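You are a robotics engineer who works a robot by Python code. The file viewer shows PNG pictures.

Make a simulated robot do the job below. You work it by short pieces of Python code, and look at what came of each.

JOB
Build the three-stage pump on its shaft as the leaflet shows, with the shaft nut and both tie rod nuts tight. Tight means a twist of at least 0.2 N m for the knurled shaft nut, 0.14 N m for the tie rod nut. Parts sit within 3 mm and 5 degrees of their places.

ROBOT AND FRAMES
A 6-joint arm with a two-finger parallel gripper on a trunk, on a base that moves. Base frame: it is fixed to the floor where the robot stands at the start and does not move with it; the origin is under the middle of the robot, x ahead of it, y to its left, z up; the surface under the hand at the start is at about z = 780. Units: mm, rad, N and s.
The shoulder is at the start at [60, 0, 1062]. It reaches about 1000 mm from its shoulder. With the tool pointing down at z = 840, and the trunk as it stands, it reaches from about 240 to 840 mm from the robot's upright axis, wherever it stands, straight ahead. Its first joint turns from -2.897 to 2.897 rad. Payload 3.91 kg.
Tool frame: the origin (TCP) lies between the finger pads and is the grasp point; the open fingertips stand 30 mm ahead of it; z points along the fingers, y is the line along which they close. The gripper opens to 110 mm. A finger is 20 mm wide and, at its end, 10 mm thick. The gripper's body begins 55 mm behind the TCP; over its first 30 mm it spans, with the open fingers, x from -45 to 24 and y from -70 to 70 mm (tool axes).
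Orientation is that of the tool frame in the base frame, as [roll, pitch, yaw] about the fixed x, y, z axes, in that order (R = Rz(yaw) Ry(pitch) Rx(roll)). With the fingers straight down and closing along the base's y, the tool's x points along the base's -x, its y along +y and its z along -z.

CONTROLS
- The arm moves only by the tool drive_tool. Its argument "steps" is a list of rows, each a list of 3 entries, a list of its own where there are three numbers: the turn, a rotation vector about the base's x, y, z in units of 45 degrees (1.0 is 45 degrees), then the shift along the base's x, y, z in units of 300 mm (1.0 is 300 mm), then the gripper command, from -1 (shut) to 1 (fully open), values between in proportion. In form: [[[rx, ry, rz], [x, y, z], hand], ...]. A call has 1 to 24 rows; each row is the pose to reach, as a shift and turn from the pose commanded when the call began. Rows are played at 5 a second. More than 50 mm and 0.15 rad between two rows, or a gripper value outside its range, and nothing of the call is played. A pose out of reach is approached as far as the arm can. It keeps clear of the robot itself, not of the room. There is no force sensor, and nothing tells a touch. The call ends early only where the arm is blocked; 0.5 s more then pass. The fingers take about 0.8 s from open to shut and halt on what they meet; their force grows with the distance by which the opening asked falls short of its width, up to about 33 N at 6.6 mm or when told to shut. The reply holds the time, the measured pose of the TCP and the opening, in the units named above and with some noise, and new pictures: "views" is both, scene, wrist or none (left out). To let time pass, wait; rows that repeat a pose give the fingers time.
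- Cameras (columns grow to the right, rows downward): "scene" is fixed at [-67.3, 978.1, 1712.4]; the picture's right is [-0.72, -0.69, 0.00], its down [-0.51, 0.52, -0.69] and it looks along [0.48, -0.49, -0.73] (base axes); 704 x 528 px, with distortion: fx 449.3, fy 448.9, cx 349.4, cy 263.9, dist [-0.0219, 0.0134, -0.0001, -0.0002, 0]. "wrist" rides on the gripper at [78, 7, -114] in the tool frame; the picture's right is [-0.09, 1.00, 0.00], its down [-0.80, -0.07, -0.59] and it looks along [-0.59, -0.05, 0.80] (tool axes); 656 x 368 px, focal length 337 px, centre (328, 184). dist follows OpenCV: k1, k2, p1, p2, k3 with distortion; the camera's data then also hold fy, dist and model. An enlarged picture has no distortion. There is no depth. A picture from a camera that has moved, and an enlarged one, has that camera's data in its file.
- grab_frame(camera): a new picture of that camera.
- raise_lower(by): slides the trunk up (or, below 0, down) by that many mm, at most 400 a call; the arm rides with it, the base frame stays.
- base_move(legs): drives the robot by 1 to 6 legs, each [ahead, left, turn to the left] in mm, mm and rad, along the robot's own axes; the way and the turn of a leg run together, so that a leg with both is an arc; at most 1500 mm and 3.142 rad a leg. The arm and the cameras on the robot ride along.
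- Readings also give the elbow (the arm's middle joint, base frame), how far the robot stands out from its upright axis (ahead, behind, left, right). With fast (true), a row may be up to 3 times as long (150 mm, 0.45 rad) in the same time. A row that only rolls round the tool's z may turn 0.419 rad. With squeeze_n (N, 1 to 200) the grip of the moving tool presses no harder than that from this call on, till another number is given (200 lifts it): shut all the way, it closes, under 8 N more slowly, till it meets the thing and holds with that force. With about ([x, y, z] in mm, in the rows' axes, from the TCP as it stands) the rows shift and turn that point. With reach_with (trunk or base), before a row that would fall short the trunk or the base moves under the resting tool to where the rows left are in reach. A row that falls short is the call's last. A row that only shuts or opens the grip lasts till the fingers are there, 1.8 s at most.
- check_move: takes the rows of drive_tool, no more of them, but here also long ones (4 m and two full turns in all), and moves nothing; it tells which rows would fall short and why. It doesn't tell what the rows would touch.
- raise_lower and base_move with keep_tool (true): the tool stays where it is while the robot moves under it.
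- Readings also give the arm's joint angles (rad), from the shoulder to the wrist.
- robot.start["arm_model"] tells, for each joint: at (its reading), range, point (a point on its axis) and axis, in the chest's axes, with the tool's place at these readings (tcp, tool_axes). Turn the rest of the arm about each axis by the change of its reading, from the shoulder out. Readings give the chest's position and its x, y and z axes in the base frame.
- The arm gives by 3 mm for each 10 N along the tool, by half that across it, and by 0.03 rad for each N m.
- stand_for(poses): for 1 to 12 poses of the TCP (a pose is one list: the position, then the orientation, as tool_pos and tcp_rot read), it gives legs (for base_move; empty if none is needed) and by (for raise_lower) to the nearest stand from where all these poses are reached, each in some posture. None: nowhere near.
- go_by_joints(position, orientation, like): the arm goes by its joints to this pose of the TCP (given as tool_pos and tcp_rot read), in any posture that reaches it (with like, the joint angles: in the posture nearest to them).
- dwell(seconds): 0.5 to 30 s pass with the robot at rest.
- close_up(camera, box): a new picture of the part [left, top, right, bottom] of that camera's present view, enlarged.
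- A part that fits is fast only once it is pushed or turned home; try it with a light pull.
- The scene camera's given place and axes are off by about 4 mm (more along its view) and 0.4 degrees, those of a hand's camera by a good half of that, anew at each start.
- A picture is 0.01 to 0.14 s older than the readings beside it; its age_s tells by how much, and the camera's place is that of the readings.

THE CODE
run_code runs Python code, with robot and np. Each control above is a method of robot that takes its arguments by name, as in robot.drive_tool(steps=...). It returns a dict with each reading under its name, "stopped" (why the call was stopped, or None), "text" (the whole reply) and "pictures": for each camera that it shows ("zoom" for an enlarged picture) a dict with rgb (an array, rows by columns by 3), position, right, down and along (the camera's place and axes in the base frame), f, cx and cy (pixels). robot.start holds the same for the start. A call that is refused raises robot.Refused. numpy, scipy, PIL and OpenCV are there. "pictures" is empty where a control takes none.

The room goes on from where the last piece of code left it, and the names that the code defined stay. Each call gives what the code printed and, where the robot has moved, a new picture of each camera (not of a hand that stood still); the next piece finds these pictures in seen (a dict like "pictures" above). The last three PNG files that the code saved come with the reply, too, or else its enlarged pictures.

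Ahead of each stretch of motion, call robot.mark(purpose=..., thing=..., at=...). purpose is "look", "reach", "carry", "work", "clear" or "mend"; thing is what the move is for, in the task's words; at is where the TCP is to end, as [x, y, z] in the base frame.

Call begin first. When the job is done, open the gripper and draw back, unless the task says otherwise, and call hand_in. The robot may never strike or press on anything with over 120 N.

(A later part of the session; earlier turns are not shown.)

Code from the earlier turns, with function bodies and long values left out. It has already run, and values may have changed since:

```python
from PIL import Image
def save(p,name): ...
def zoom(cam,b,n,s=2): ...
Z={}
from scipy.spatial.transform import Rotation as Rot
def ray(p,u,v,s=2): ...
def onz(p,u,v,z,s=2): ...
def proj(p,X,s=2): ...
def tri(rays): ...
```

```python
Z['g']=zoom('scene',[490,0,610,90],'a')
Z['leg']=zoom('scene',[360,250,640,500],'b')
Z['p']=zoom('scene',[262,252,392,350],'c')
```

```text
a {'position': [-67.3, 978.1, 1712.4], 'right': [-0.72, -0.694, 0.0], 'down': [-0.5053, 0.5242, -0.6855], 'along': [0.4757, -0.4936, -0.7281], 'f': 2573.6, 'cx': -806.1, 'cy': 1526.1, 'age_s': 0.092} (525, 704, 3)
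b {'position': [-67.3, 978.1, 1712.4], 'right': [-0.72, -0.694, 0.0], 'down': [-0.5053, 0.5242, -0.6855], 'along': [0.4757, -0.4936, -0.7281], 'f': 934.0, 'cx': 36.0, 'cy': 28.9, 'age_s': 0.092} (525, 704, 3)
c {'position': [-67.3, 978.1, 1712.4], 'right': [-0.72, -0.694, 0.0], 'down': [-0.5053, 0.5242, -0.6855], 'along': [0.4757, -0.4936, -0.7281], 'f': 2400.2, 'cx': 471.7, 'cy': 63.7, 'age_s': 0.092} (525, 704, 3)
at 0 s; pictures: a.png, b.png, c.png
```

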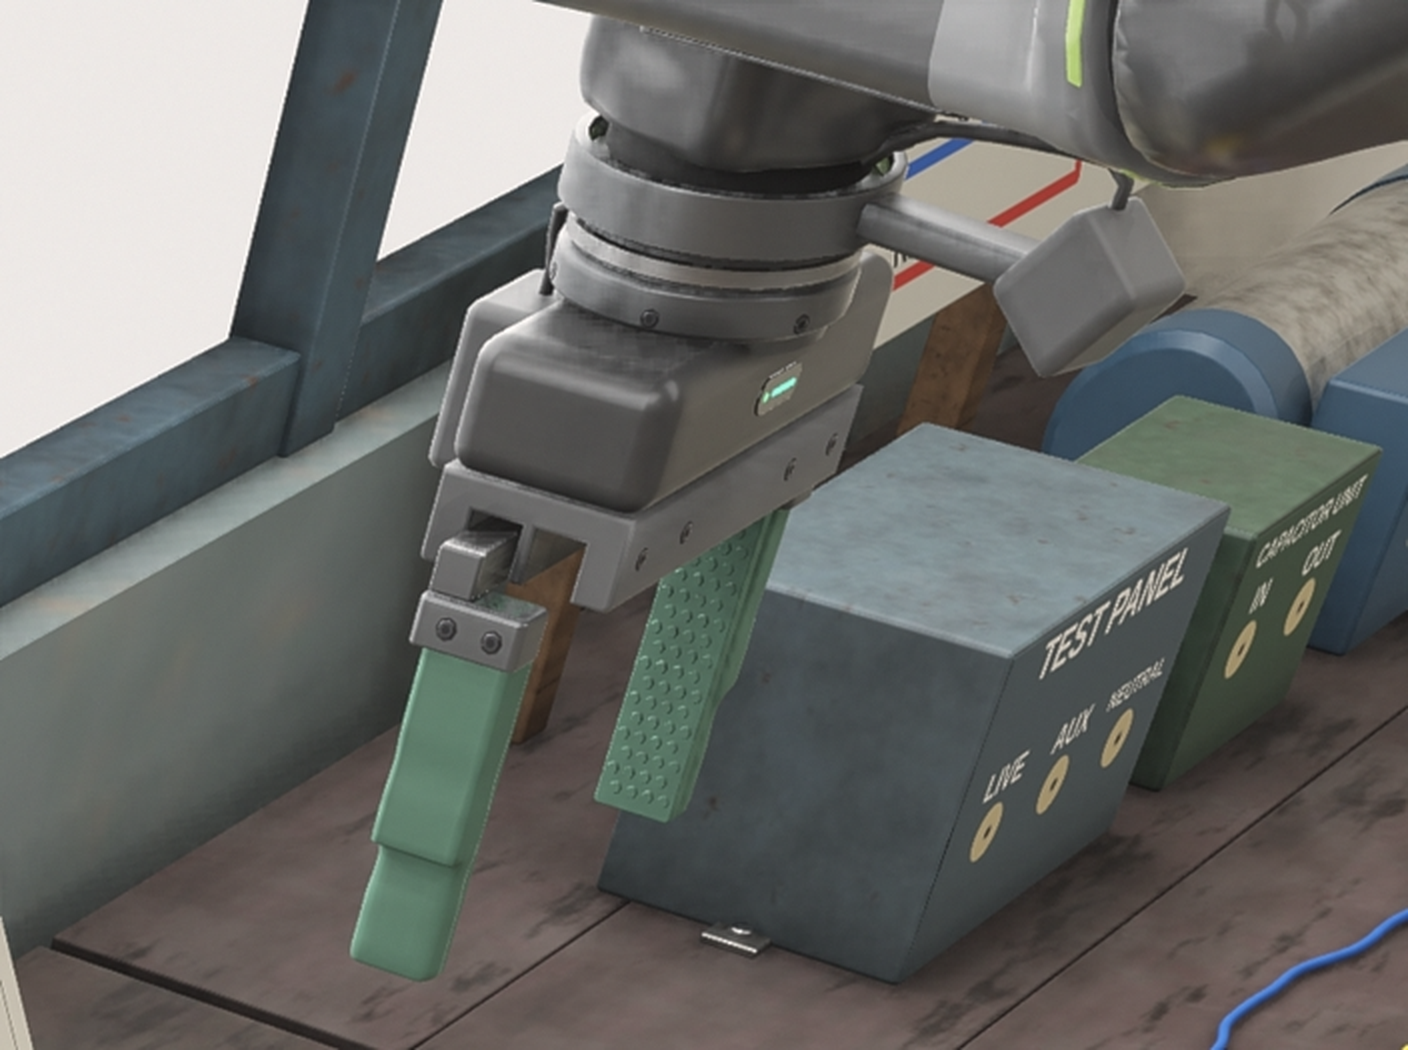

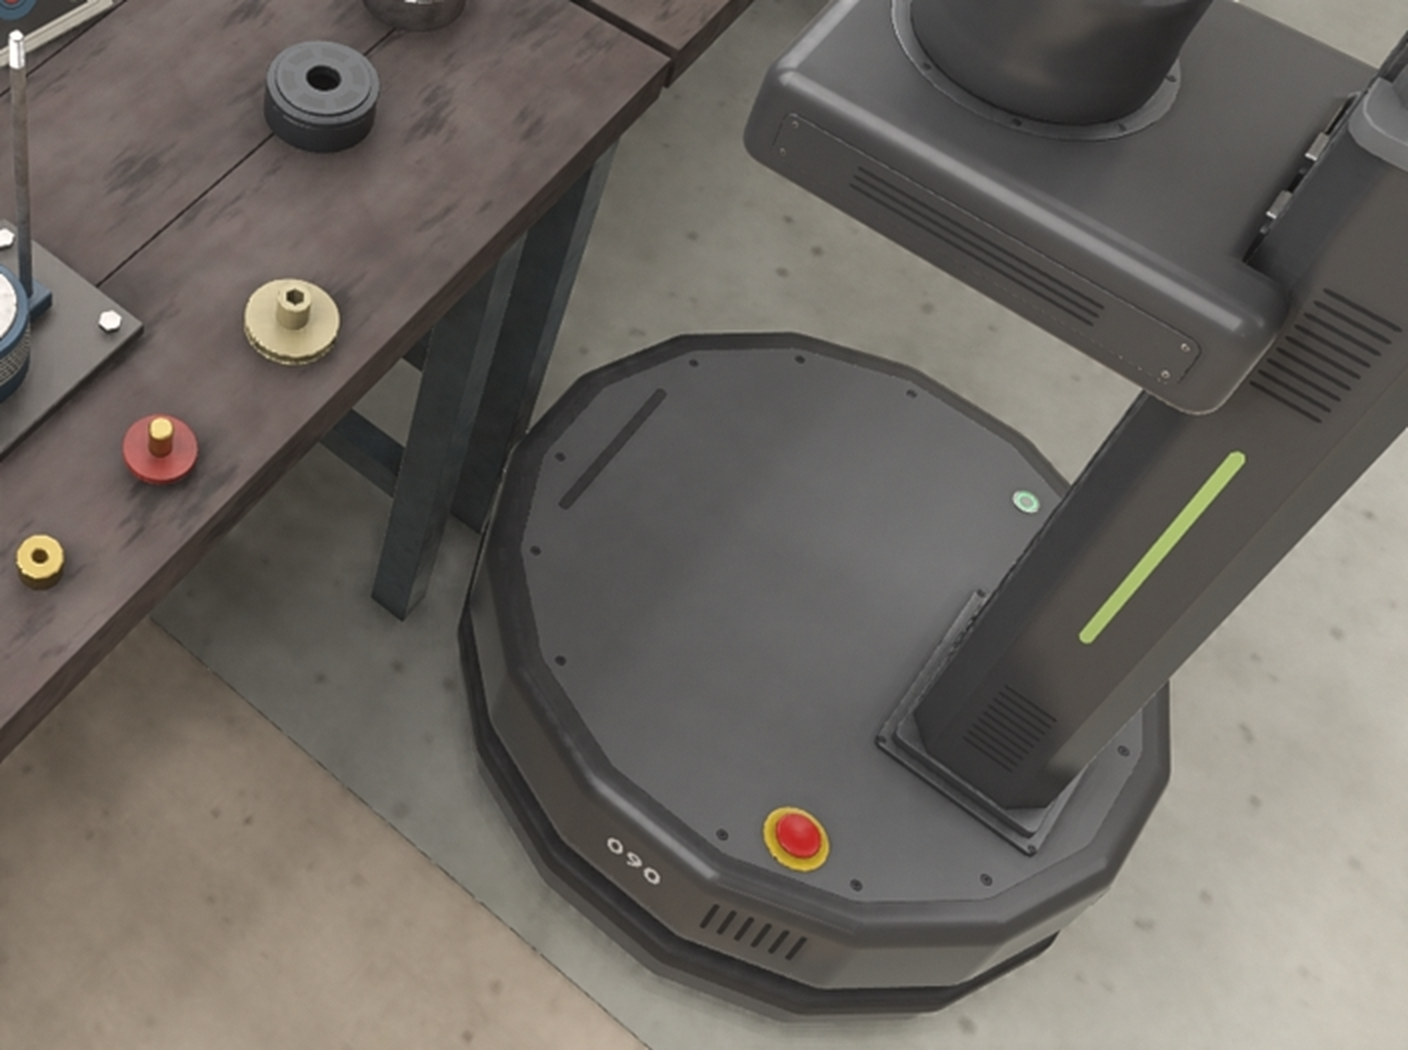

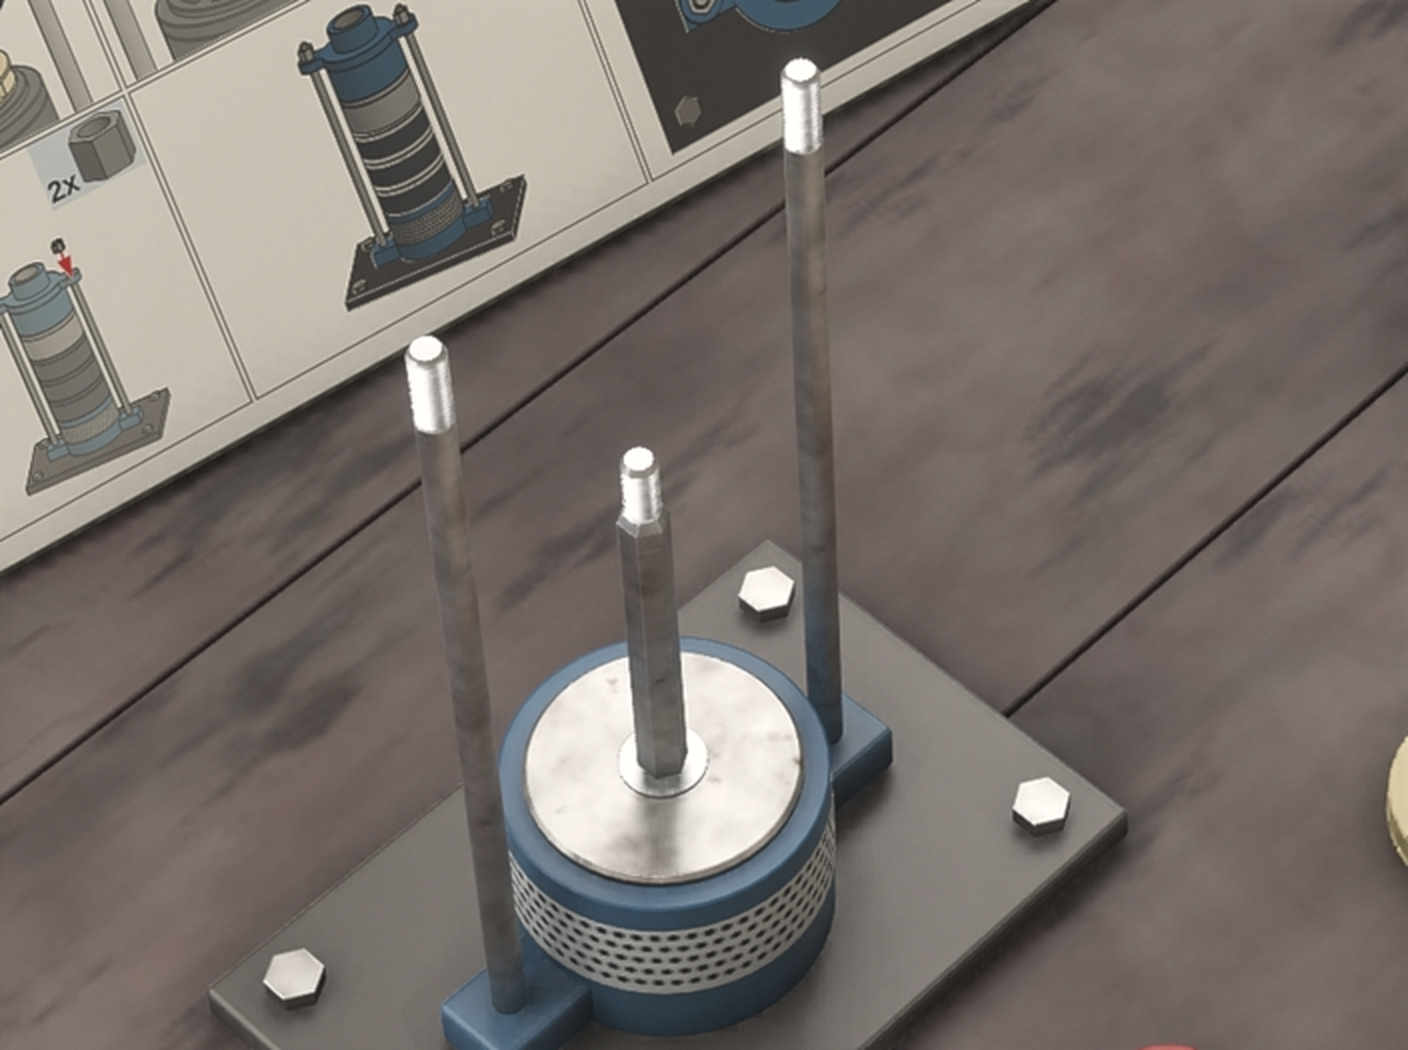

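```python
def zat(p,u,v,xy,s=2):
    o,d=ray(p,u,v,s)
    t=((np.array(xy)-o[:2])@d[:2])/(d[:2]@d[:2]); X=o+t*d
    return X
P=Z['p']
for zp in (786,788,790):
    c=[onz(Z['base'],u,v,zp) for u,v in [(581,1003),(998,630),(308,765),(730,424)]]
    print(zp,np.mean(c,0),np.linalg.norm(c[0]-c[1]),np.linalg.norm(c[0]-c[2]))
C=np.array([411.4,569.8])
print('plate bottom',zat(Z['base'],581,1020,[352.14,657.77]))
for n,u,v,xy in [('rodLtop',426,347,C+[0,51]),('rodLthr',437,422,C+[0,51]),('rodRtop',800,69,C+[0,-51]),('rodRthr',804,143,C+[0,-51]),('shafttop',638,458,C),('hextop',641,513,C),('hexsh',643,523,C),('collar',663,760,C),('disc',664,766,C),('rodLb',508,1003,C+[0,51]),('rodRb',825,732,C+[0,-51])]:
    print(n,zat(P,u,v,xy))
def dia(p,u1,v1,u2,v2,z): return np.linalg.norm(onz(p,u1,v1,z)-onz(p,u2,v2,z))
print('disc',dia(P,525,768,803,762,828),'blue',dia(P,499,776,831,768,824),'collar',dia(P,618,761,708,759,828),'rod',dia(P,418,430,457,428,980))
print('dif',dia(Z['r'],712,860,972,866,808),dia(Z['r'],803,845,884,847,812),'seat',dia(Z['r'],938,580,1187,586,812),dia(Z['r'],1010,563,1119,566,818))
print('imp',dia(Z['n'],935,232,1185,238,792),dia(Z['n'],1021,180,1111,182,808),'pop',dia(Z['n'],612,576,810,578,792),dia(Z['n'],680,528,746,528,810),'snut',dia(Z['n'],331,867,455,867,796))
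print('head',dia(Z['r'],311,236,538,236,820),dia(Z['r'],355,176,496,176,844))
print('legs',onz(Z['leg'],403,620,0),onz(Z['leg'],373,597,0),onz(Z['leg'],478,533,0))
print('leaf top', )
```

```text
786 [412.47 568.97 786.  ] 177.76297800950314 117.52620145306835
788 [411.43 569.85 788.  ] 177.3792064680318 117.27247476599354
790 [410.39 570.73 790.  ] 176.99543492656056 117.0187480789186
plate bottom [352.46 658.19 778.51]
rodLtop [ 411.84  621.4  1026.29]
rodLthr [ 411.62  621.1  1004.19]
rodRtop [ 413.23  520.72 1025.52]
rodRthr [ 413.    520.47 1003.97]
shafttop [412.33 570.89 948.64]
hextop [412.46 571.05 930.67]
hexsh [412.29 570.85 927.31]
collar [411.9  570.39 843.43]
disc [411.82 570.3  841.16]
rodLb [411.44 620.86 802.75]
rodRb [412.56 520.01 803.5 ]
disc 62.48737613346753 blue 74.86894963956783 collar 20.247078061173454 rod 7.696774499711781
dif 74.31202106238821 23.130685161289875 seat 75.33185456552118 32.88199006476678
imp 56.45950483859788 20.157076558466574 pop 42.3478756695526 13.953111988571523 snut 25.24715647978112
head 74.28645459924516 45.58934088571562
legs [292.64 137.21   0.  ] [328.82 138.22   0.  ] [295.18   8.24   0.  ]
leaf top
at 0 s; pictures: none, as the robot has not moved
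```

```python
def RT(r): return Rot.from_euler('xyz',r['tcp_rot']).as_matrix(), np.array(r['tool_pos'],float)
R0,t0=RT(robot.start)
G=Z['g']
def toolray(p,u,v,R,t,s=2):
    o,d=ray(p,u,v,s); return R.T@(o-t),R.T@d
def onplane(o,d,ax,val): return o+d*(val-o[ax])/d[ax]
print(proj(G,[t0+R0@np.array(x) for x in [(-10,-55,30),(10,-55,30),(10,65,30),(-10,65,30),(78,7,-114),(0,0,-135)]]))
for n,u,v,ax,val in [('farfinger tip',595,799,1,-55),('farfinger tip',668,822,1,-55),('nearf',352,958,1,65),('nearf',430,980,1,65),
 ('rail bot near',607,611,0,24),('rail top near',634,514,0,24),('rail top far',863,385,0,24),('rail bot far',838,478,0,24),('rail back',444,466,1,54),('rail back bot',421,556,1,54),
 ('body top',678,372,0,22),('body back',485,340,1,54),('plate',468,305,1,50),('plate b',430,460,1,50),('plate',468,305,0,-45),('plate b',430,460,0,-45),
 ('stalk',864,218,1,3),('stalk',1020,265,1,6),('cam',1045,376,1,20),('cam',995,285,1,20),('cam',1075,213,1,20),('cam',1128,300,1,20),('cam',1185,285,1,-6)]:
    print(n,onplane(*toolray(G,u,v,R0,t0),ax,val))
# flange silhouette radius
for u,v in [(560,190),(906,180),(550,280),(580,70)]:
    o,d=toolray(G,u,v,R0,t0); t=-(o[:2]@d[:2])/(d[:2]@d[:2]); X=o+t*d; print(X,np.hypot(*X[:2]))
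```

```text
[[ 592.39  816.01]
 [ 667.15  840.2 ]
 [ 424.42  999.86]
 [ 347.94  973.26]
 [1040.32  356.14]
 [ 747.16  154.4 ]]
farfinger tip [-10.61 -55.    26.  ]
farfinger tip [  8.84 -55.    25.9 ]
nearf [-10.02  65.    26.35]
nearf [ 9.98 65.   25.26]
rail bot near [ 24.    62.25 -61.89]
rail top near [ 24.    63.63 -82.84]
rail top far [ 24.   -46.81 -81.3 ]
rail bot far [ 24.   -50.32 -60.05]
rail back [-25.28  54.   -77.78]
rail back bot [-24.85  54.   -58.42]
body top [  22.     58.01 -110.08]
body back [ -23.88   54.   -104.6 ]
plate [ -31.59   50.   -109.01]
plate b [-30.58  50.   -76.67]
plate [-45.    18.97 -98.29]
plate b [-45.    16.58 -64.22]
stalk [  30.46    3.   -129.64]
stalk [  67.12    6.   -129.33]
cam [  84.65   20.   -114.86]
cam [  68.18   20.   -128.99]
cam [  79.23   20.   -145.51]
cam [  95.77   20.   -132.48]
cam [  97.77   -6.   -129.57]
[ -33.37   14.05 -123.66] 36.20848407746723
[  31.51  -11.38 -134.13] 33.49997280444312
[ -30.44   12.73 -105.41] 32.99516959031397
[ -35.93   15.22 -147.52] 39.02035352547519
at 0 s; pictures: none, as the robot has not moved
```

```python
for i in range(4):
    r=robot.grab_frame(camera='wrist'); p=r['pictures']['wrist']; print(list(r.keys()),p['position'],np.round(p['along'],4).tolist(),p['age_s'])
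print(r['text'])
def zoomc(cam,X,n,mag=6,s=2,show=True):
    p=robot.grab_frame(camera=cam)['pictures'][cam]
    u,v=proj(p,X,1)[0]; H,W=p['rgb'].shape[:2]; w=W/mag/2; h=H/mag/2
    u=min(max(u,w),W-w); v=min(max(v,h),H-h)
    r=robot.close_up(camera=cam,box=[u-w,v-h,u+w,v+h]); q=r['pictures']['zoom']
    if show:
        im=Image.fromarray(q['rgb']); im=im.resize((im.width*s,im.height*s),Image.LANCZOS); im.save(n+'.png')
    return q
Z['sh']=zoomc('scene',[412,571,895],'a',mag=10)
Z['i3']=zoomc('wrist',[800,164,800],'b',mag=6)
print('back edge',onz(Z['l'],0,215,780),onz(Z['l'],340,0,780))
zoom('scene',[270,60,430,200],'c');
```

```text
['stopped', 'text', 'taken', 'pictures'] [ 340.9 -264.  1304.9] [0.5913, -0.0526, -0.8047] 0.046
['stopped', 'text', 'taken', 'pictures'] [ 340.9 -264.  1304.9] [0.5913, -0.0526, -0.8047] 0.046
['stopped', 'text', 'taken', 'pictures'] [ 340.9 -264.  1304.9] [0.5913, -0.0526, -0.8047] 0.046
['stopped', 'text', 'taken', 'pictures'] [ 340.9 -264.  1304.9] [0.5913, -0.0526, -0.8047] 0.046
taken
back edge [858.31 911.46 780.  ] [863.15 740.18 780.  ]
c {'position': [-67.3, 978.1, 1712.4], 'right': [-0.72, -0.694, 0.0], 'down': [-0.5053, 0.5242, -0.6855], 'along': [0.4757, -0.4936, -0.7281], 'f': 1672.5, 'cx': 349.5, 'cy': 762.9, 'age_s': 0.092} (525, 704, 3)
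at 0 s; pictures: a.png, b.png, c.png
```

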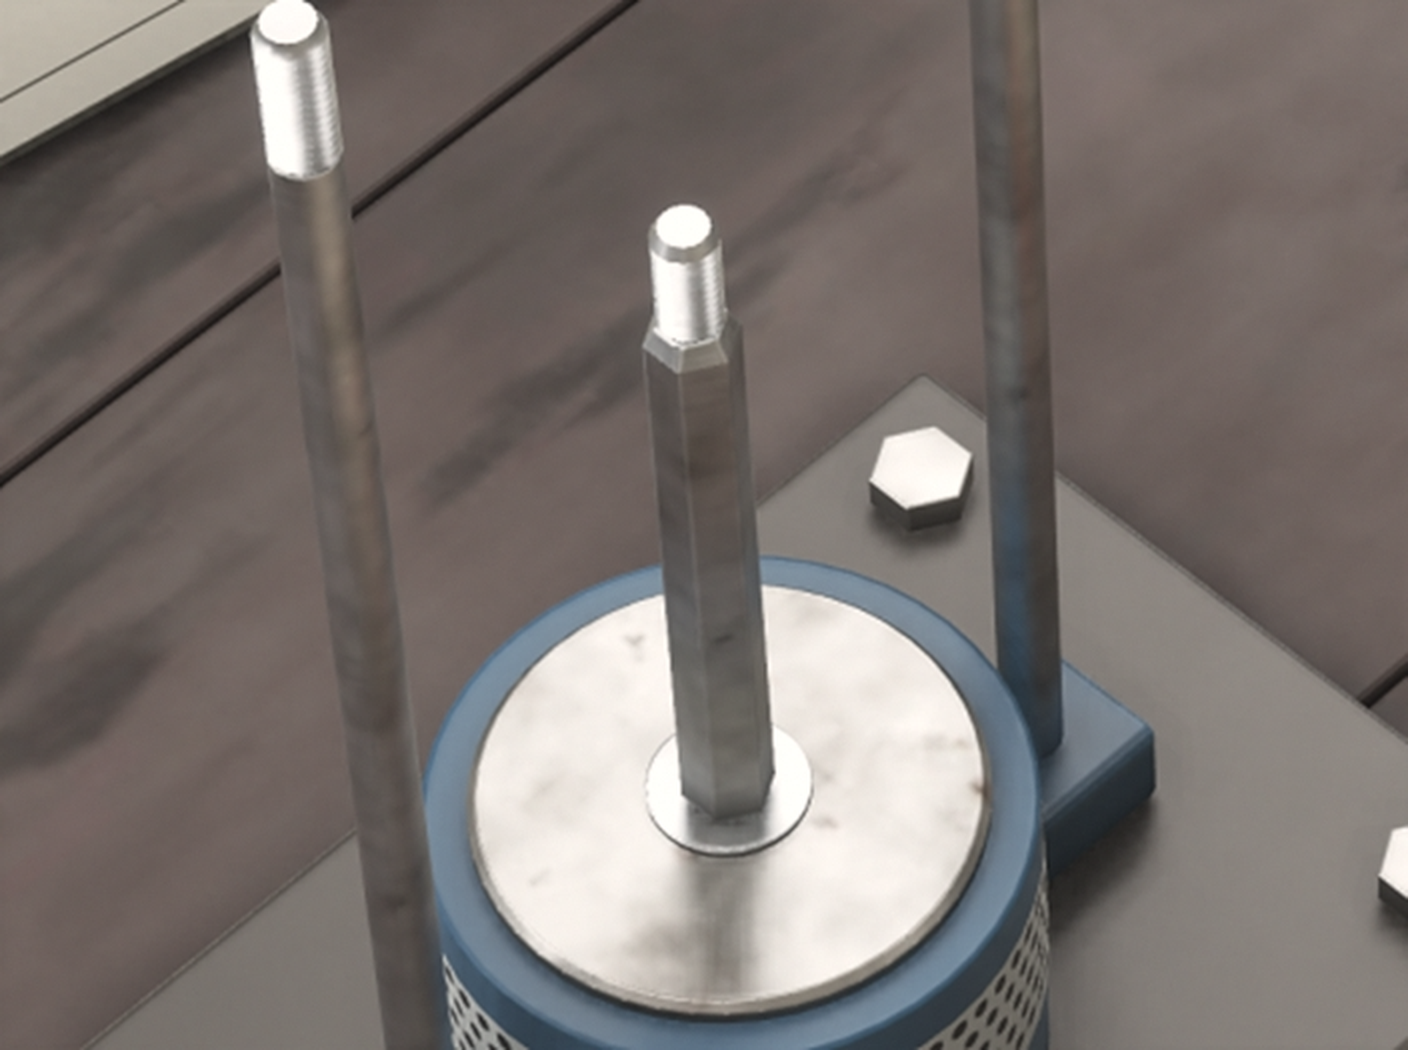

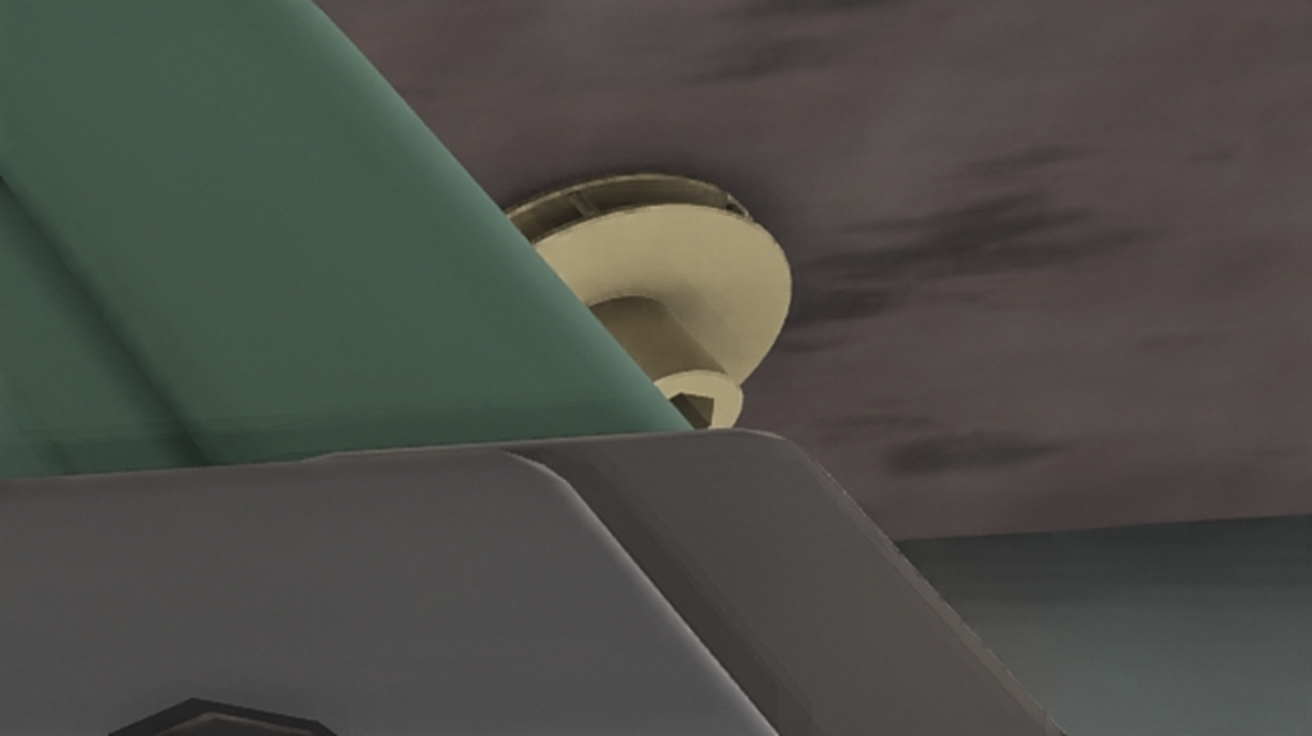

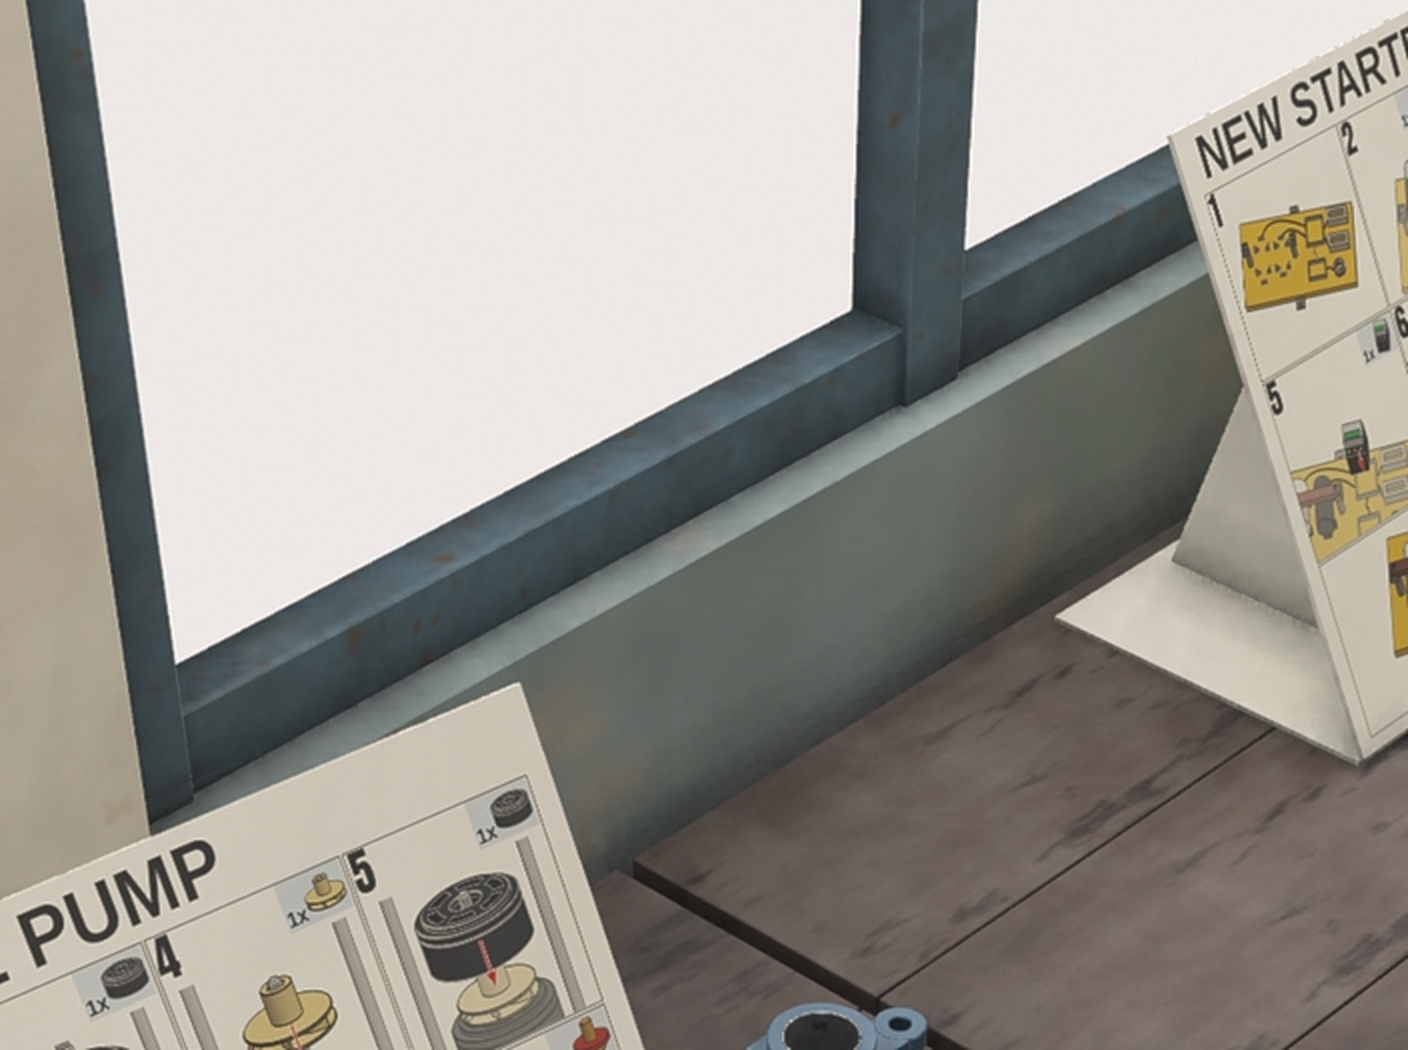

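```python
def hexfit(pts):
    # pts: consecutive vertices (xy); returns centre, radius, angle mod 60 (deg)
    z=np.array([complex(*p[:2]) for p in pts]); best=None
    for sg in (1,-1):
        A=np.stack([np.ones(len(z)),np.exp(1j*sg*np.pi/3*np.arange(len(z)))],1)
        x,res,_,_=np.linalg.lstsq(A,z,rcond=None); e=np.abs(A@x-z).max()
        if best is None or e<best[0]: best=(e,x)
    e,x=best
    return np.array([x[0].real,x[0].imag]),round(abs(x[1]),2),round(np.degrees(np.angle(x[1]))%60,1),round(e,2)
print('shaft',hexfit([onz(Z['sh'],u,v,927) for u,v in [(643,347),(680,372),(728,365),(744,332)]]))
print('shaft b',hexfit([onz(Z['sh'],u,v,843) for u,v in [(682,792),(715,816),(760,809),(775,773)]]))
print('bolt',hexfit([onz(Z['sh'],u,v,793) for u,v in [(886,437),(936,426),(971,459),(958,501),(906,511),(870,477)]]))
print('imp3',hexfit([onz(Z['i3'],u,v,808) for u,v in [(679,393),(714,398),(711,427)]]))
print('imp1',hexfit([onz(Z['n'],u,v,808) for u,v in [(1043,166),(1068,156),(1091,169),(1089,191),(1063,201),(1041,188)]]))
Z['i2']=zoomc('scene',[754,783,800],'a',mag=12)
Z['i1']=zoomc('scene',[294,413,800],'b',mag=12)
S0=robot.start['pictures']['scene']
# leaflet top corners: plane through bottom edge, assume rectangle
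b1=np.array([619.14,707.27,780]);b2=np.array([557.82,288.61,780]);e=(b2-b1)/np.linalg.norm(b2-b1)
for b,(u,v) in [(b1,(176,212)),(b2,(326,151))]:
    o,d=ray(S0,u,v,1); t=((b-o)@e)/(d@e); print('leaflet top',o+t*d)
def pose(x,y,z,psi): return [x,y,z]+list((Rot.from_euler('z',psi,degrees=True)*Rot.from_matrix(np.diag([-1,1,-1.]))).as_euler('xyz'))
print(robot.stand_for(poses=[pose(800,164,822,0),pose(800,164,950,0)])['text'])
print(robot.stand_for(poses=[pose(754,783,822,0),pose(412,570,890,90),pose(412,570,1100,90),pose(655,154,850,0),pose(289,536,820,0),pose(373,859,820,0)])['text'])
```

```text
shaft (array([413.01, 569.72]), np.float64(5.51), np.float64(56.2), np.float64(0.44))
shaft b (array([412.57, 569.83]), np.float64(5.52), np.float64(58.0), np.float64(0.31))
bolt (array([458.13, 494.62]), np.float64(6.99), np.float64(57.6), np.float64(0.37))
imp3 (array([804.37, 164.05]), np.float64(6.31), np.float64(14.2), np.float64(0.12))
imp1 (array([293.67, 413.21]), np.float64(6.21), np.float64(7.0), np.float64(0.39))
leaflet top [ 758.7   686.83 1052.25]
leaflet top [ 705.34  267.   1041.53]
legs: [[300.0, 450.0, 0.0]]
by: -200.0
legs: [[75.0, 450.0, 0.0]]
by: -200.0
at 0 s; pictures: scene, wrist, a.png, b.png
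```

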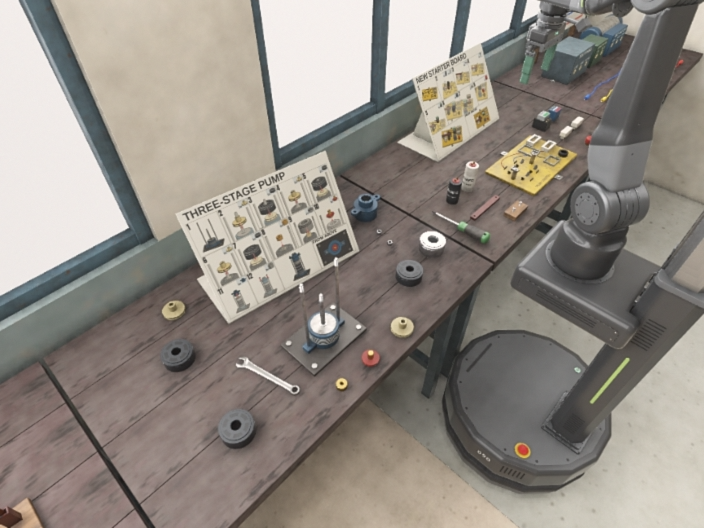

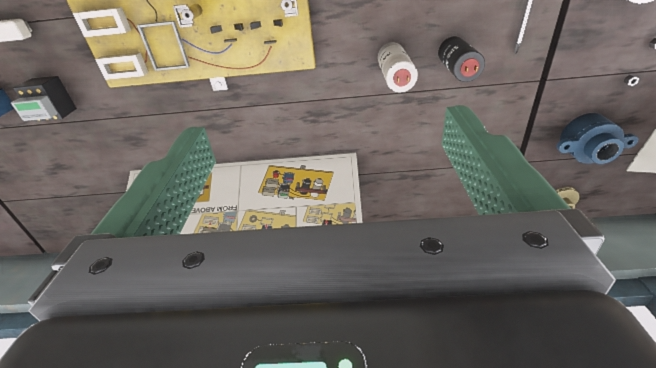

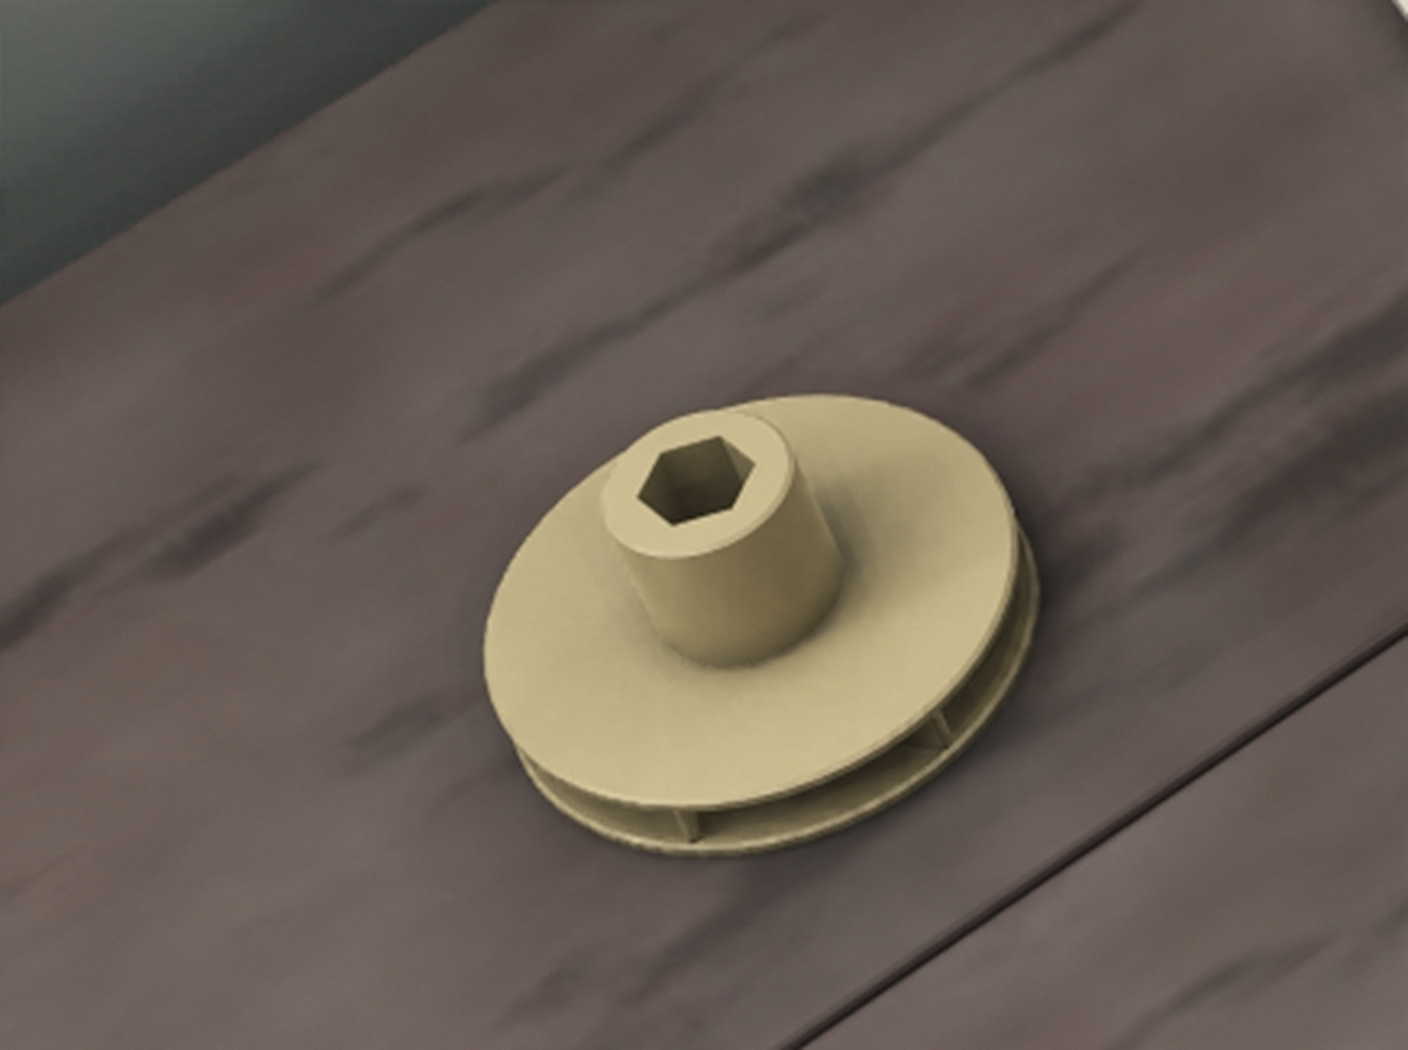

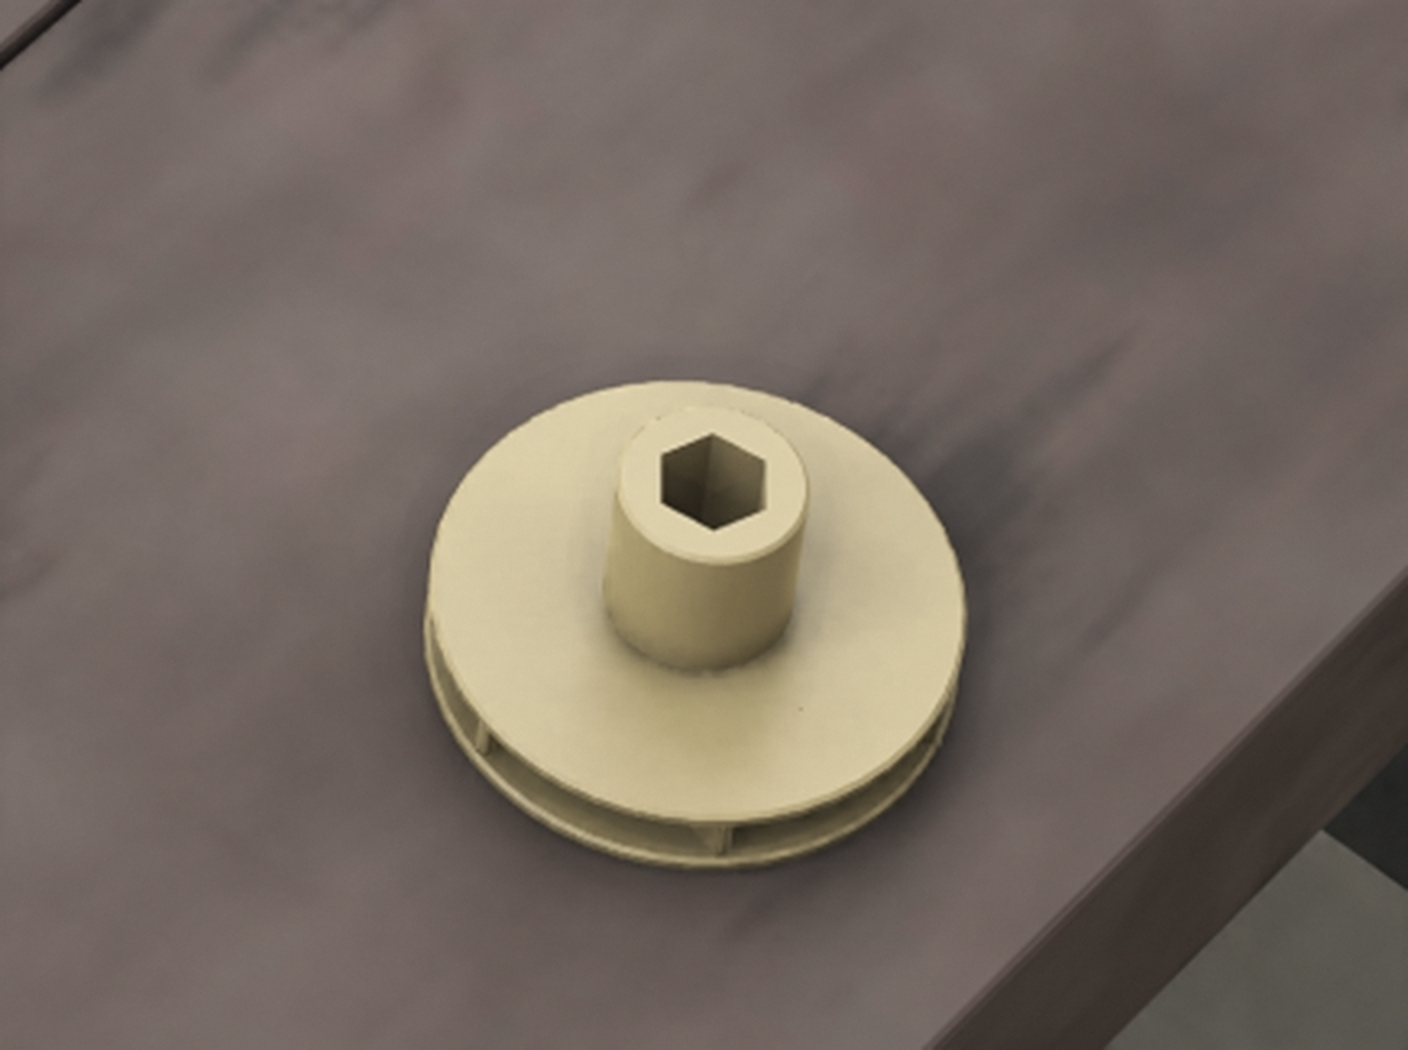

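```python
Z['arm']=zoom('scene',[500,0,704,150],'a')
Z['lf']=zoom('scene',[290,130,390,205],'b')
def Rdown(psi): return Rot.from_euler('z',psi,degrees=True)*Rot.from_matrix(np.diag([-1,1,-1.]))
cmd={'p':np.array(robot.start['tool_pos'],float),'R':Rot.from_euler('xyz',robot.start['tcp_rot']),'w':110.}
def row(p,R,w): return [((R*cmd['R'].inv()).as_rotvec()/(np.pi/4)).tolist(),((np.array(p,float)-cmd['p'])/300).tolist(),float(np.clip(w/55-1,-1,1))]
print(robot.check_move(steps=[row([600,50,1100],Rdown(0),50),row([803,164,900],Rdown(-4),50),row([803,164,822],Rdown(-4),50)])['text'])
print('starter leaflet',onz(S0,437,162,780,1),onz(S0,499,120,780,1),onz(S0,397,142,780,1))
```

```text
a {'position': [-67.3, 978.1, 1712.4], 'right': [-0.72, -0.694, 0.0], 'down': [-0.5053, 0.5242, -0.6855], 'along': [0.4757, -0.4936, -0.7281], 'f': 1529.7, 'cx': -514.6, 'cy': 910.6, 'age_s': 0.092} (525, 704, 3)
b {'position': [-67.3, 978.1, 1712.4], 'right': [-0.72, -0.694, 0.0], 'down': [-0.5053, 0.5242, -0.6855], 'along': [0.4757, -0.4936, -0.7281], 'f': 3132.5, 'cx': 417.4, 'cy': 936.1, 'age_s': 0.092} (525, 704, 3)
every row is in reach
starter leaflet [ 665.3  -239.52  780.  ] [ 662.05 -658.37  780.  ] [ 855.47 -241.92  780.  ]
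at 0 s; pictures: scene, wrist, a.png, b.png
```

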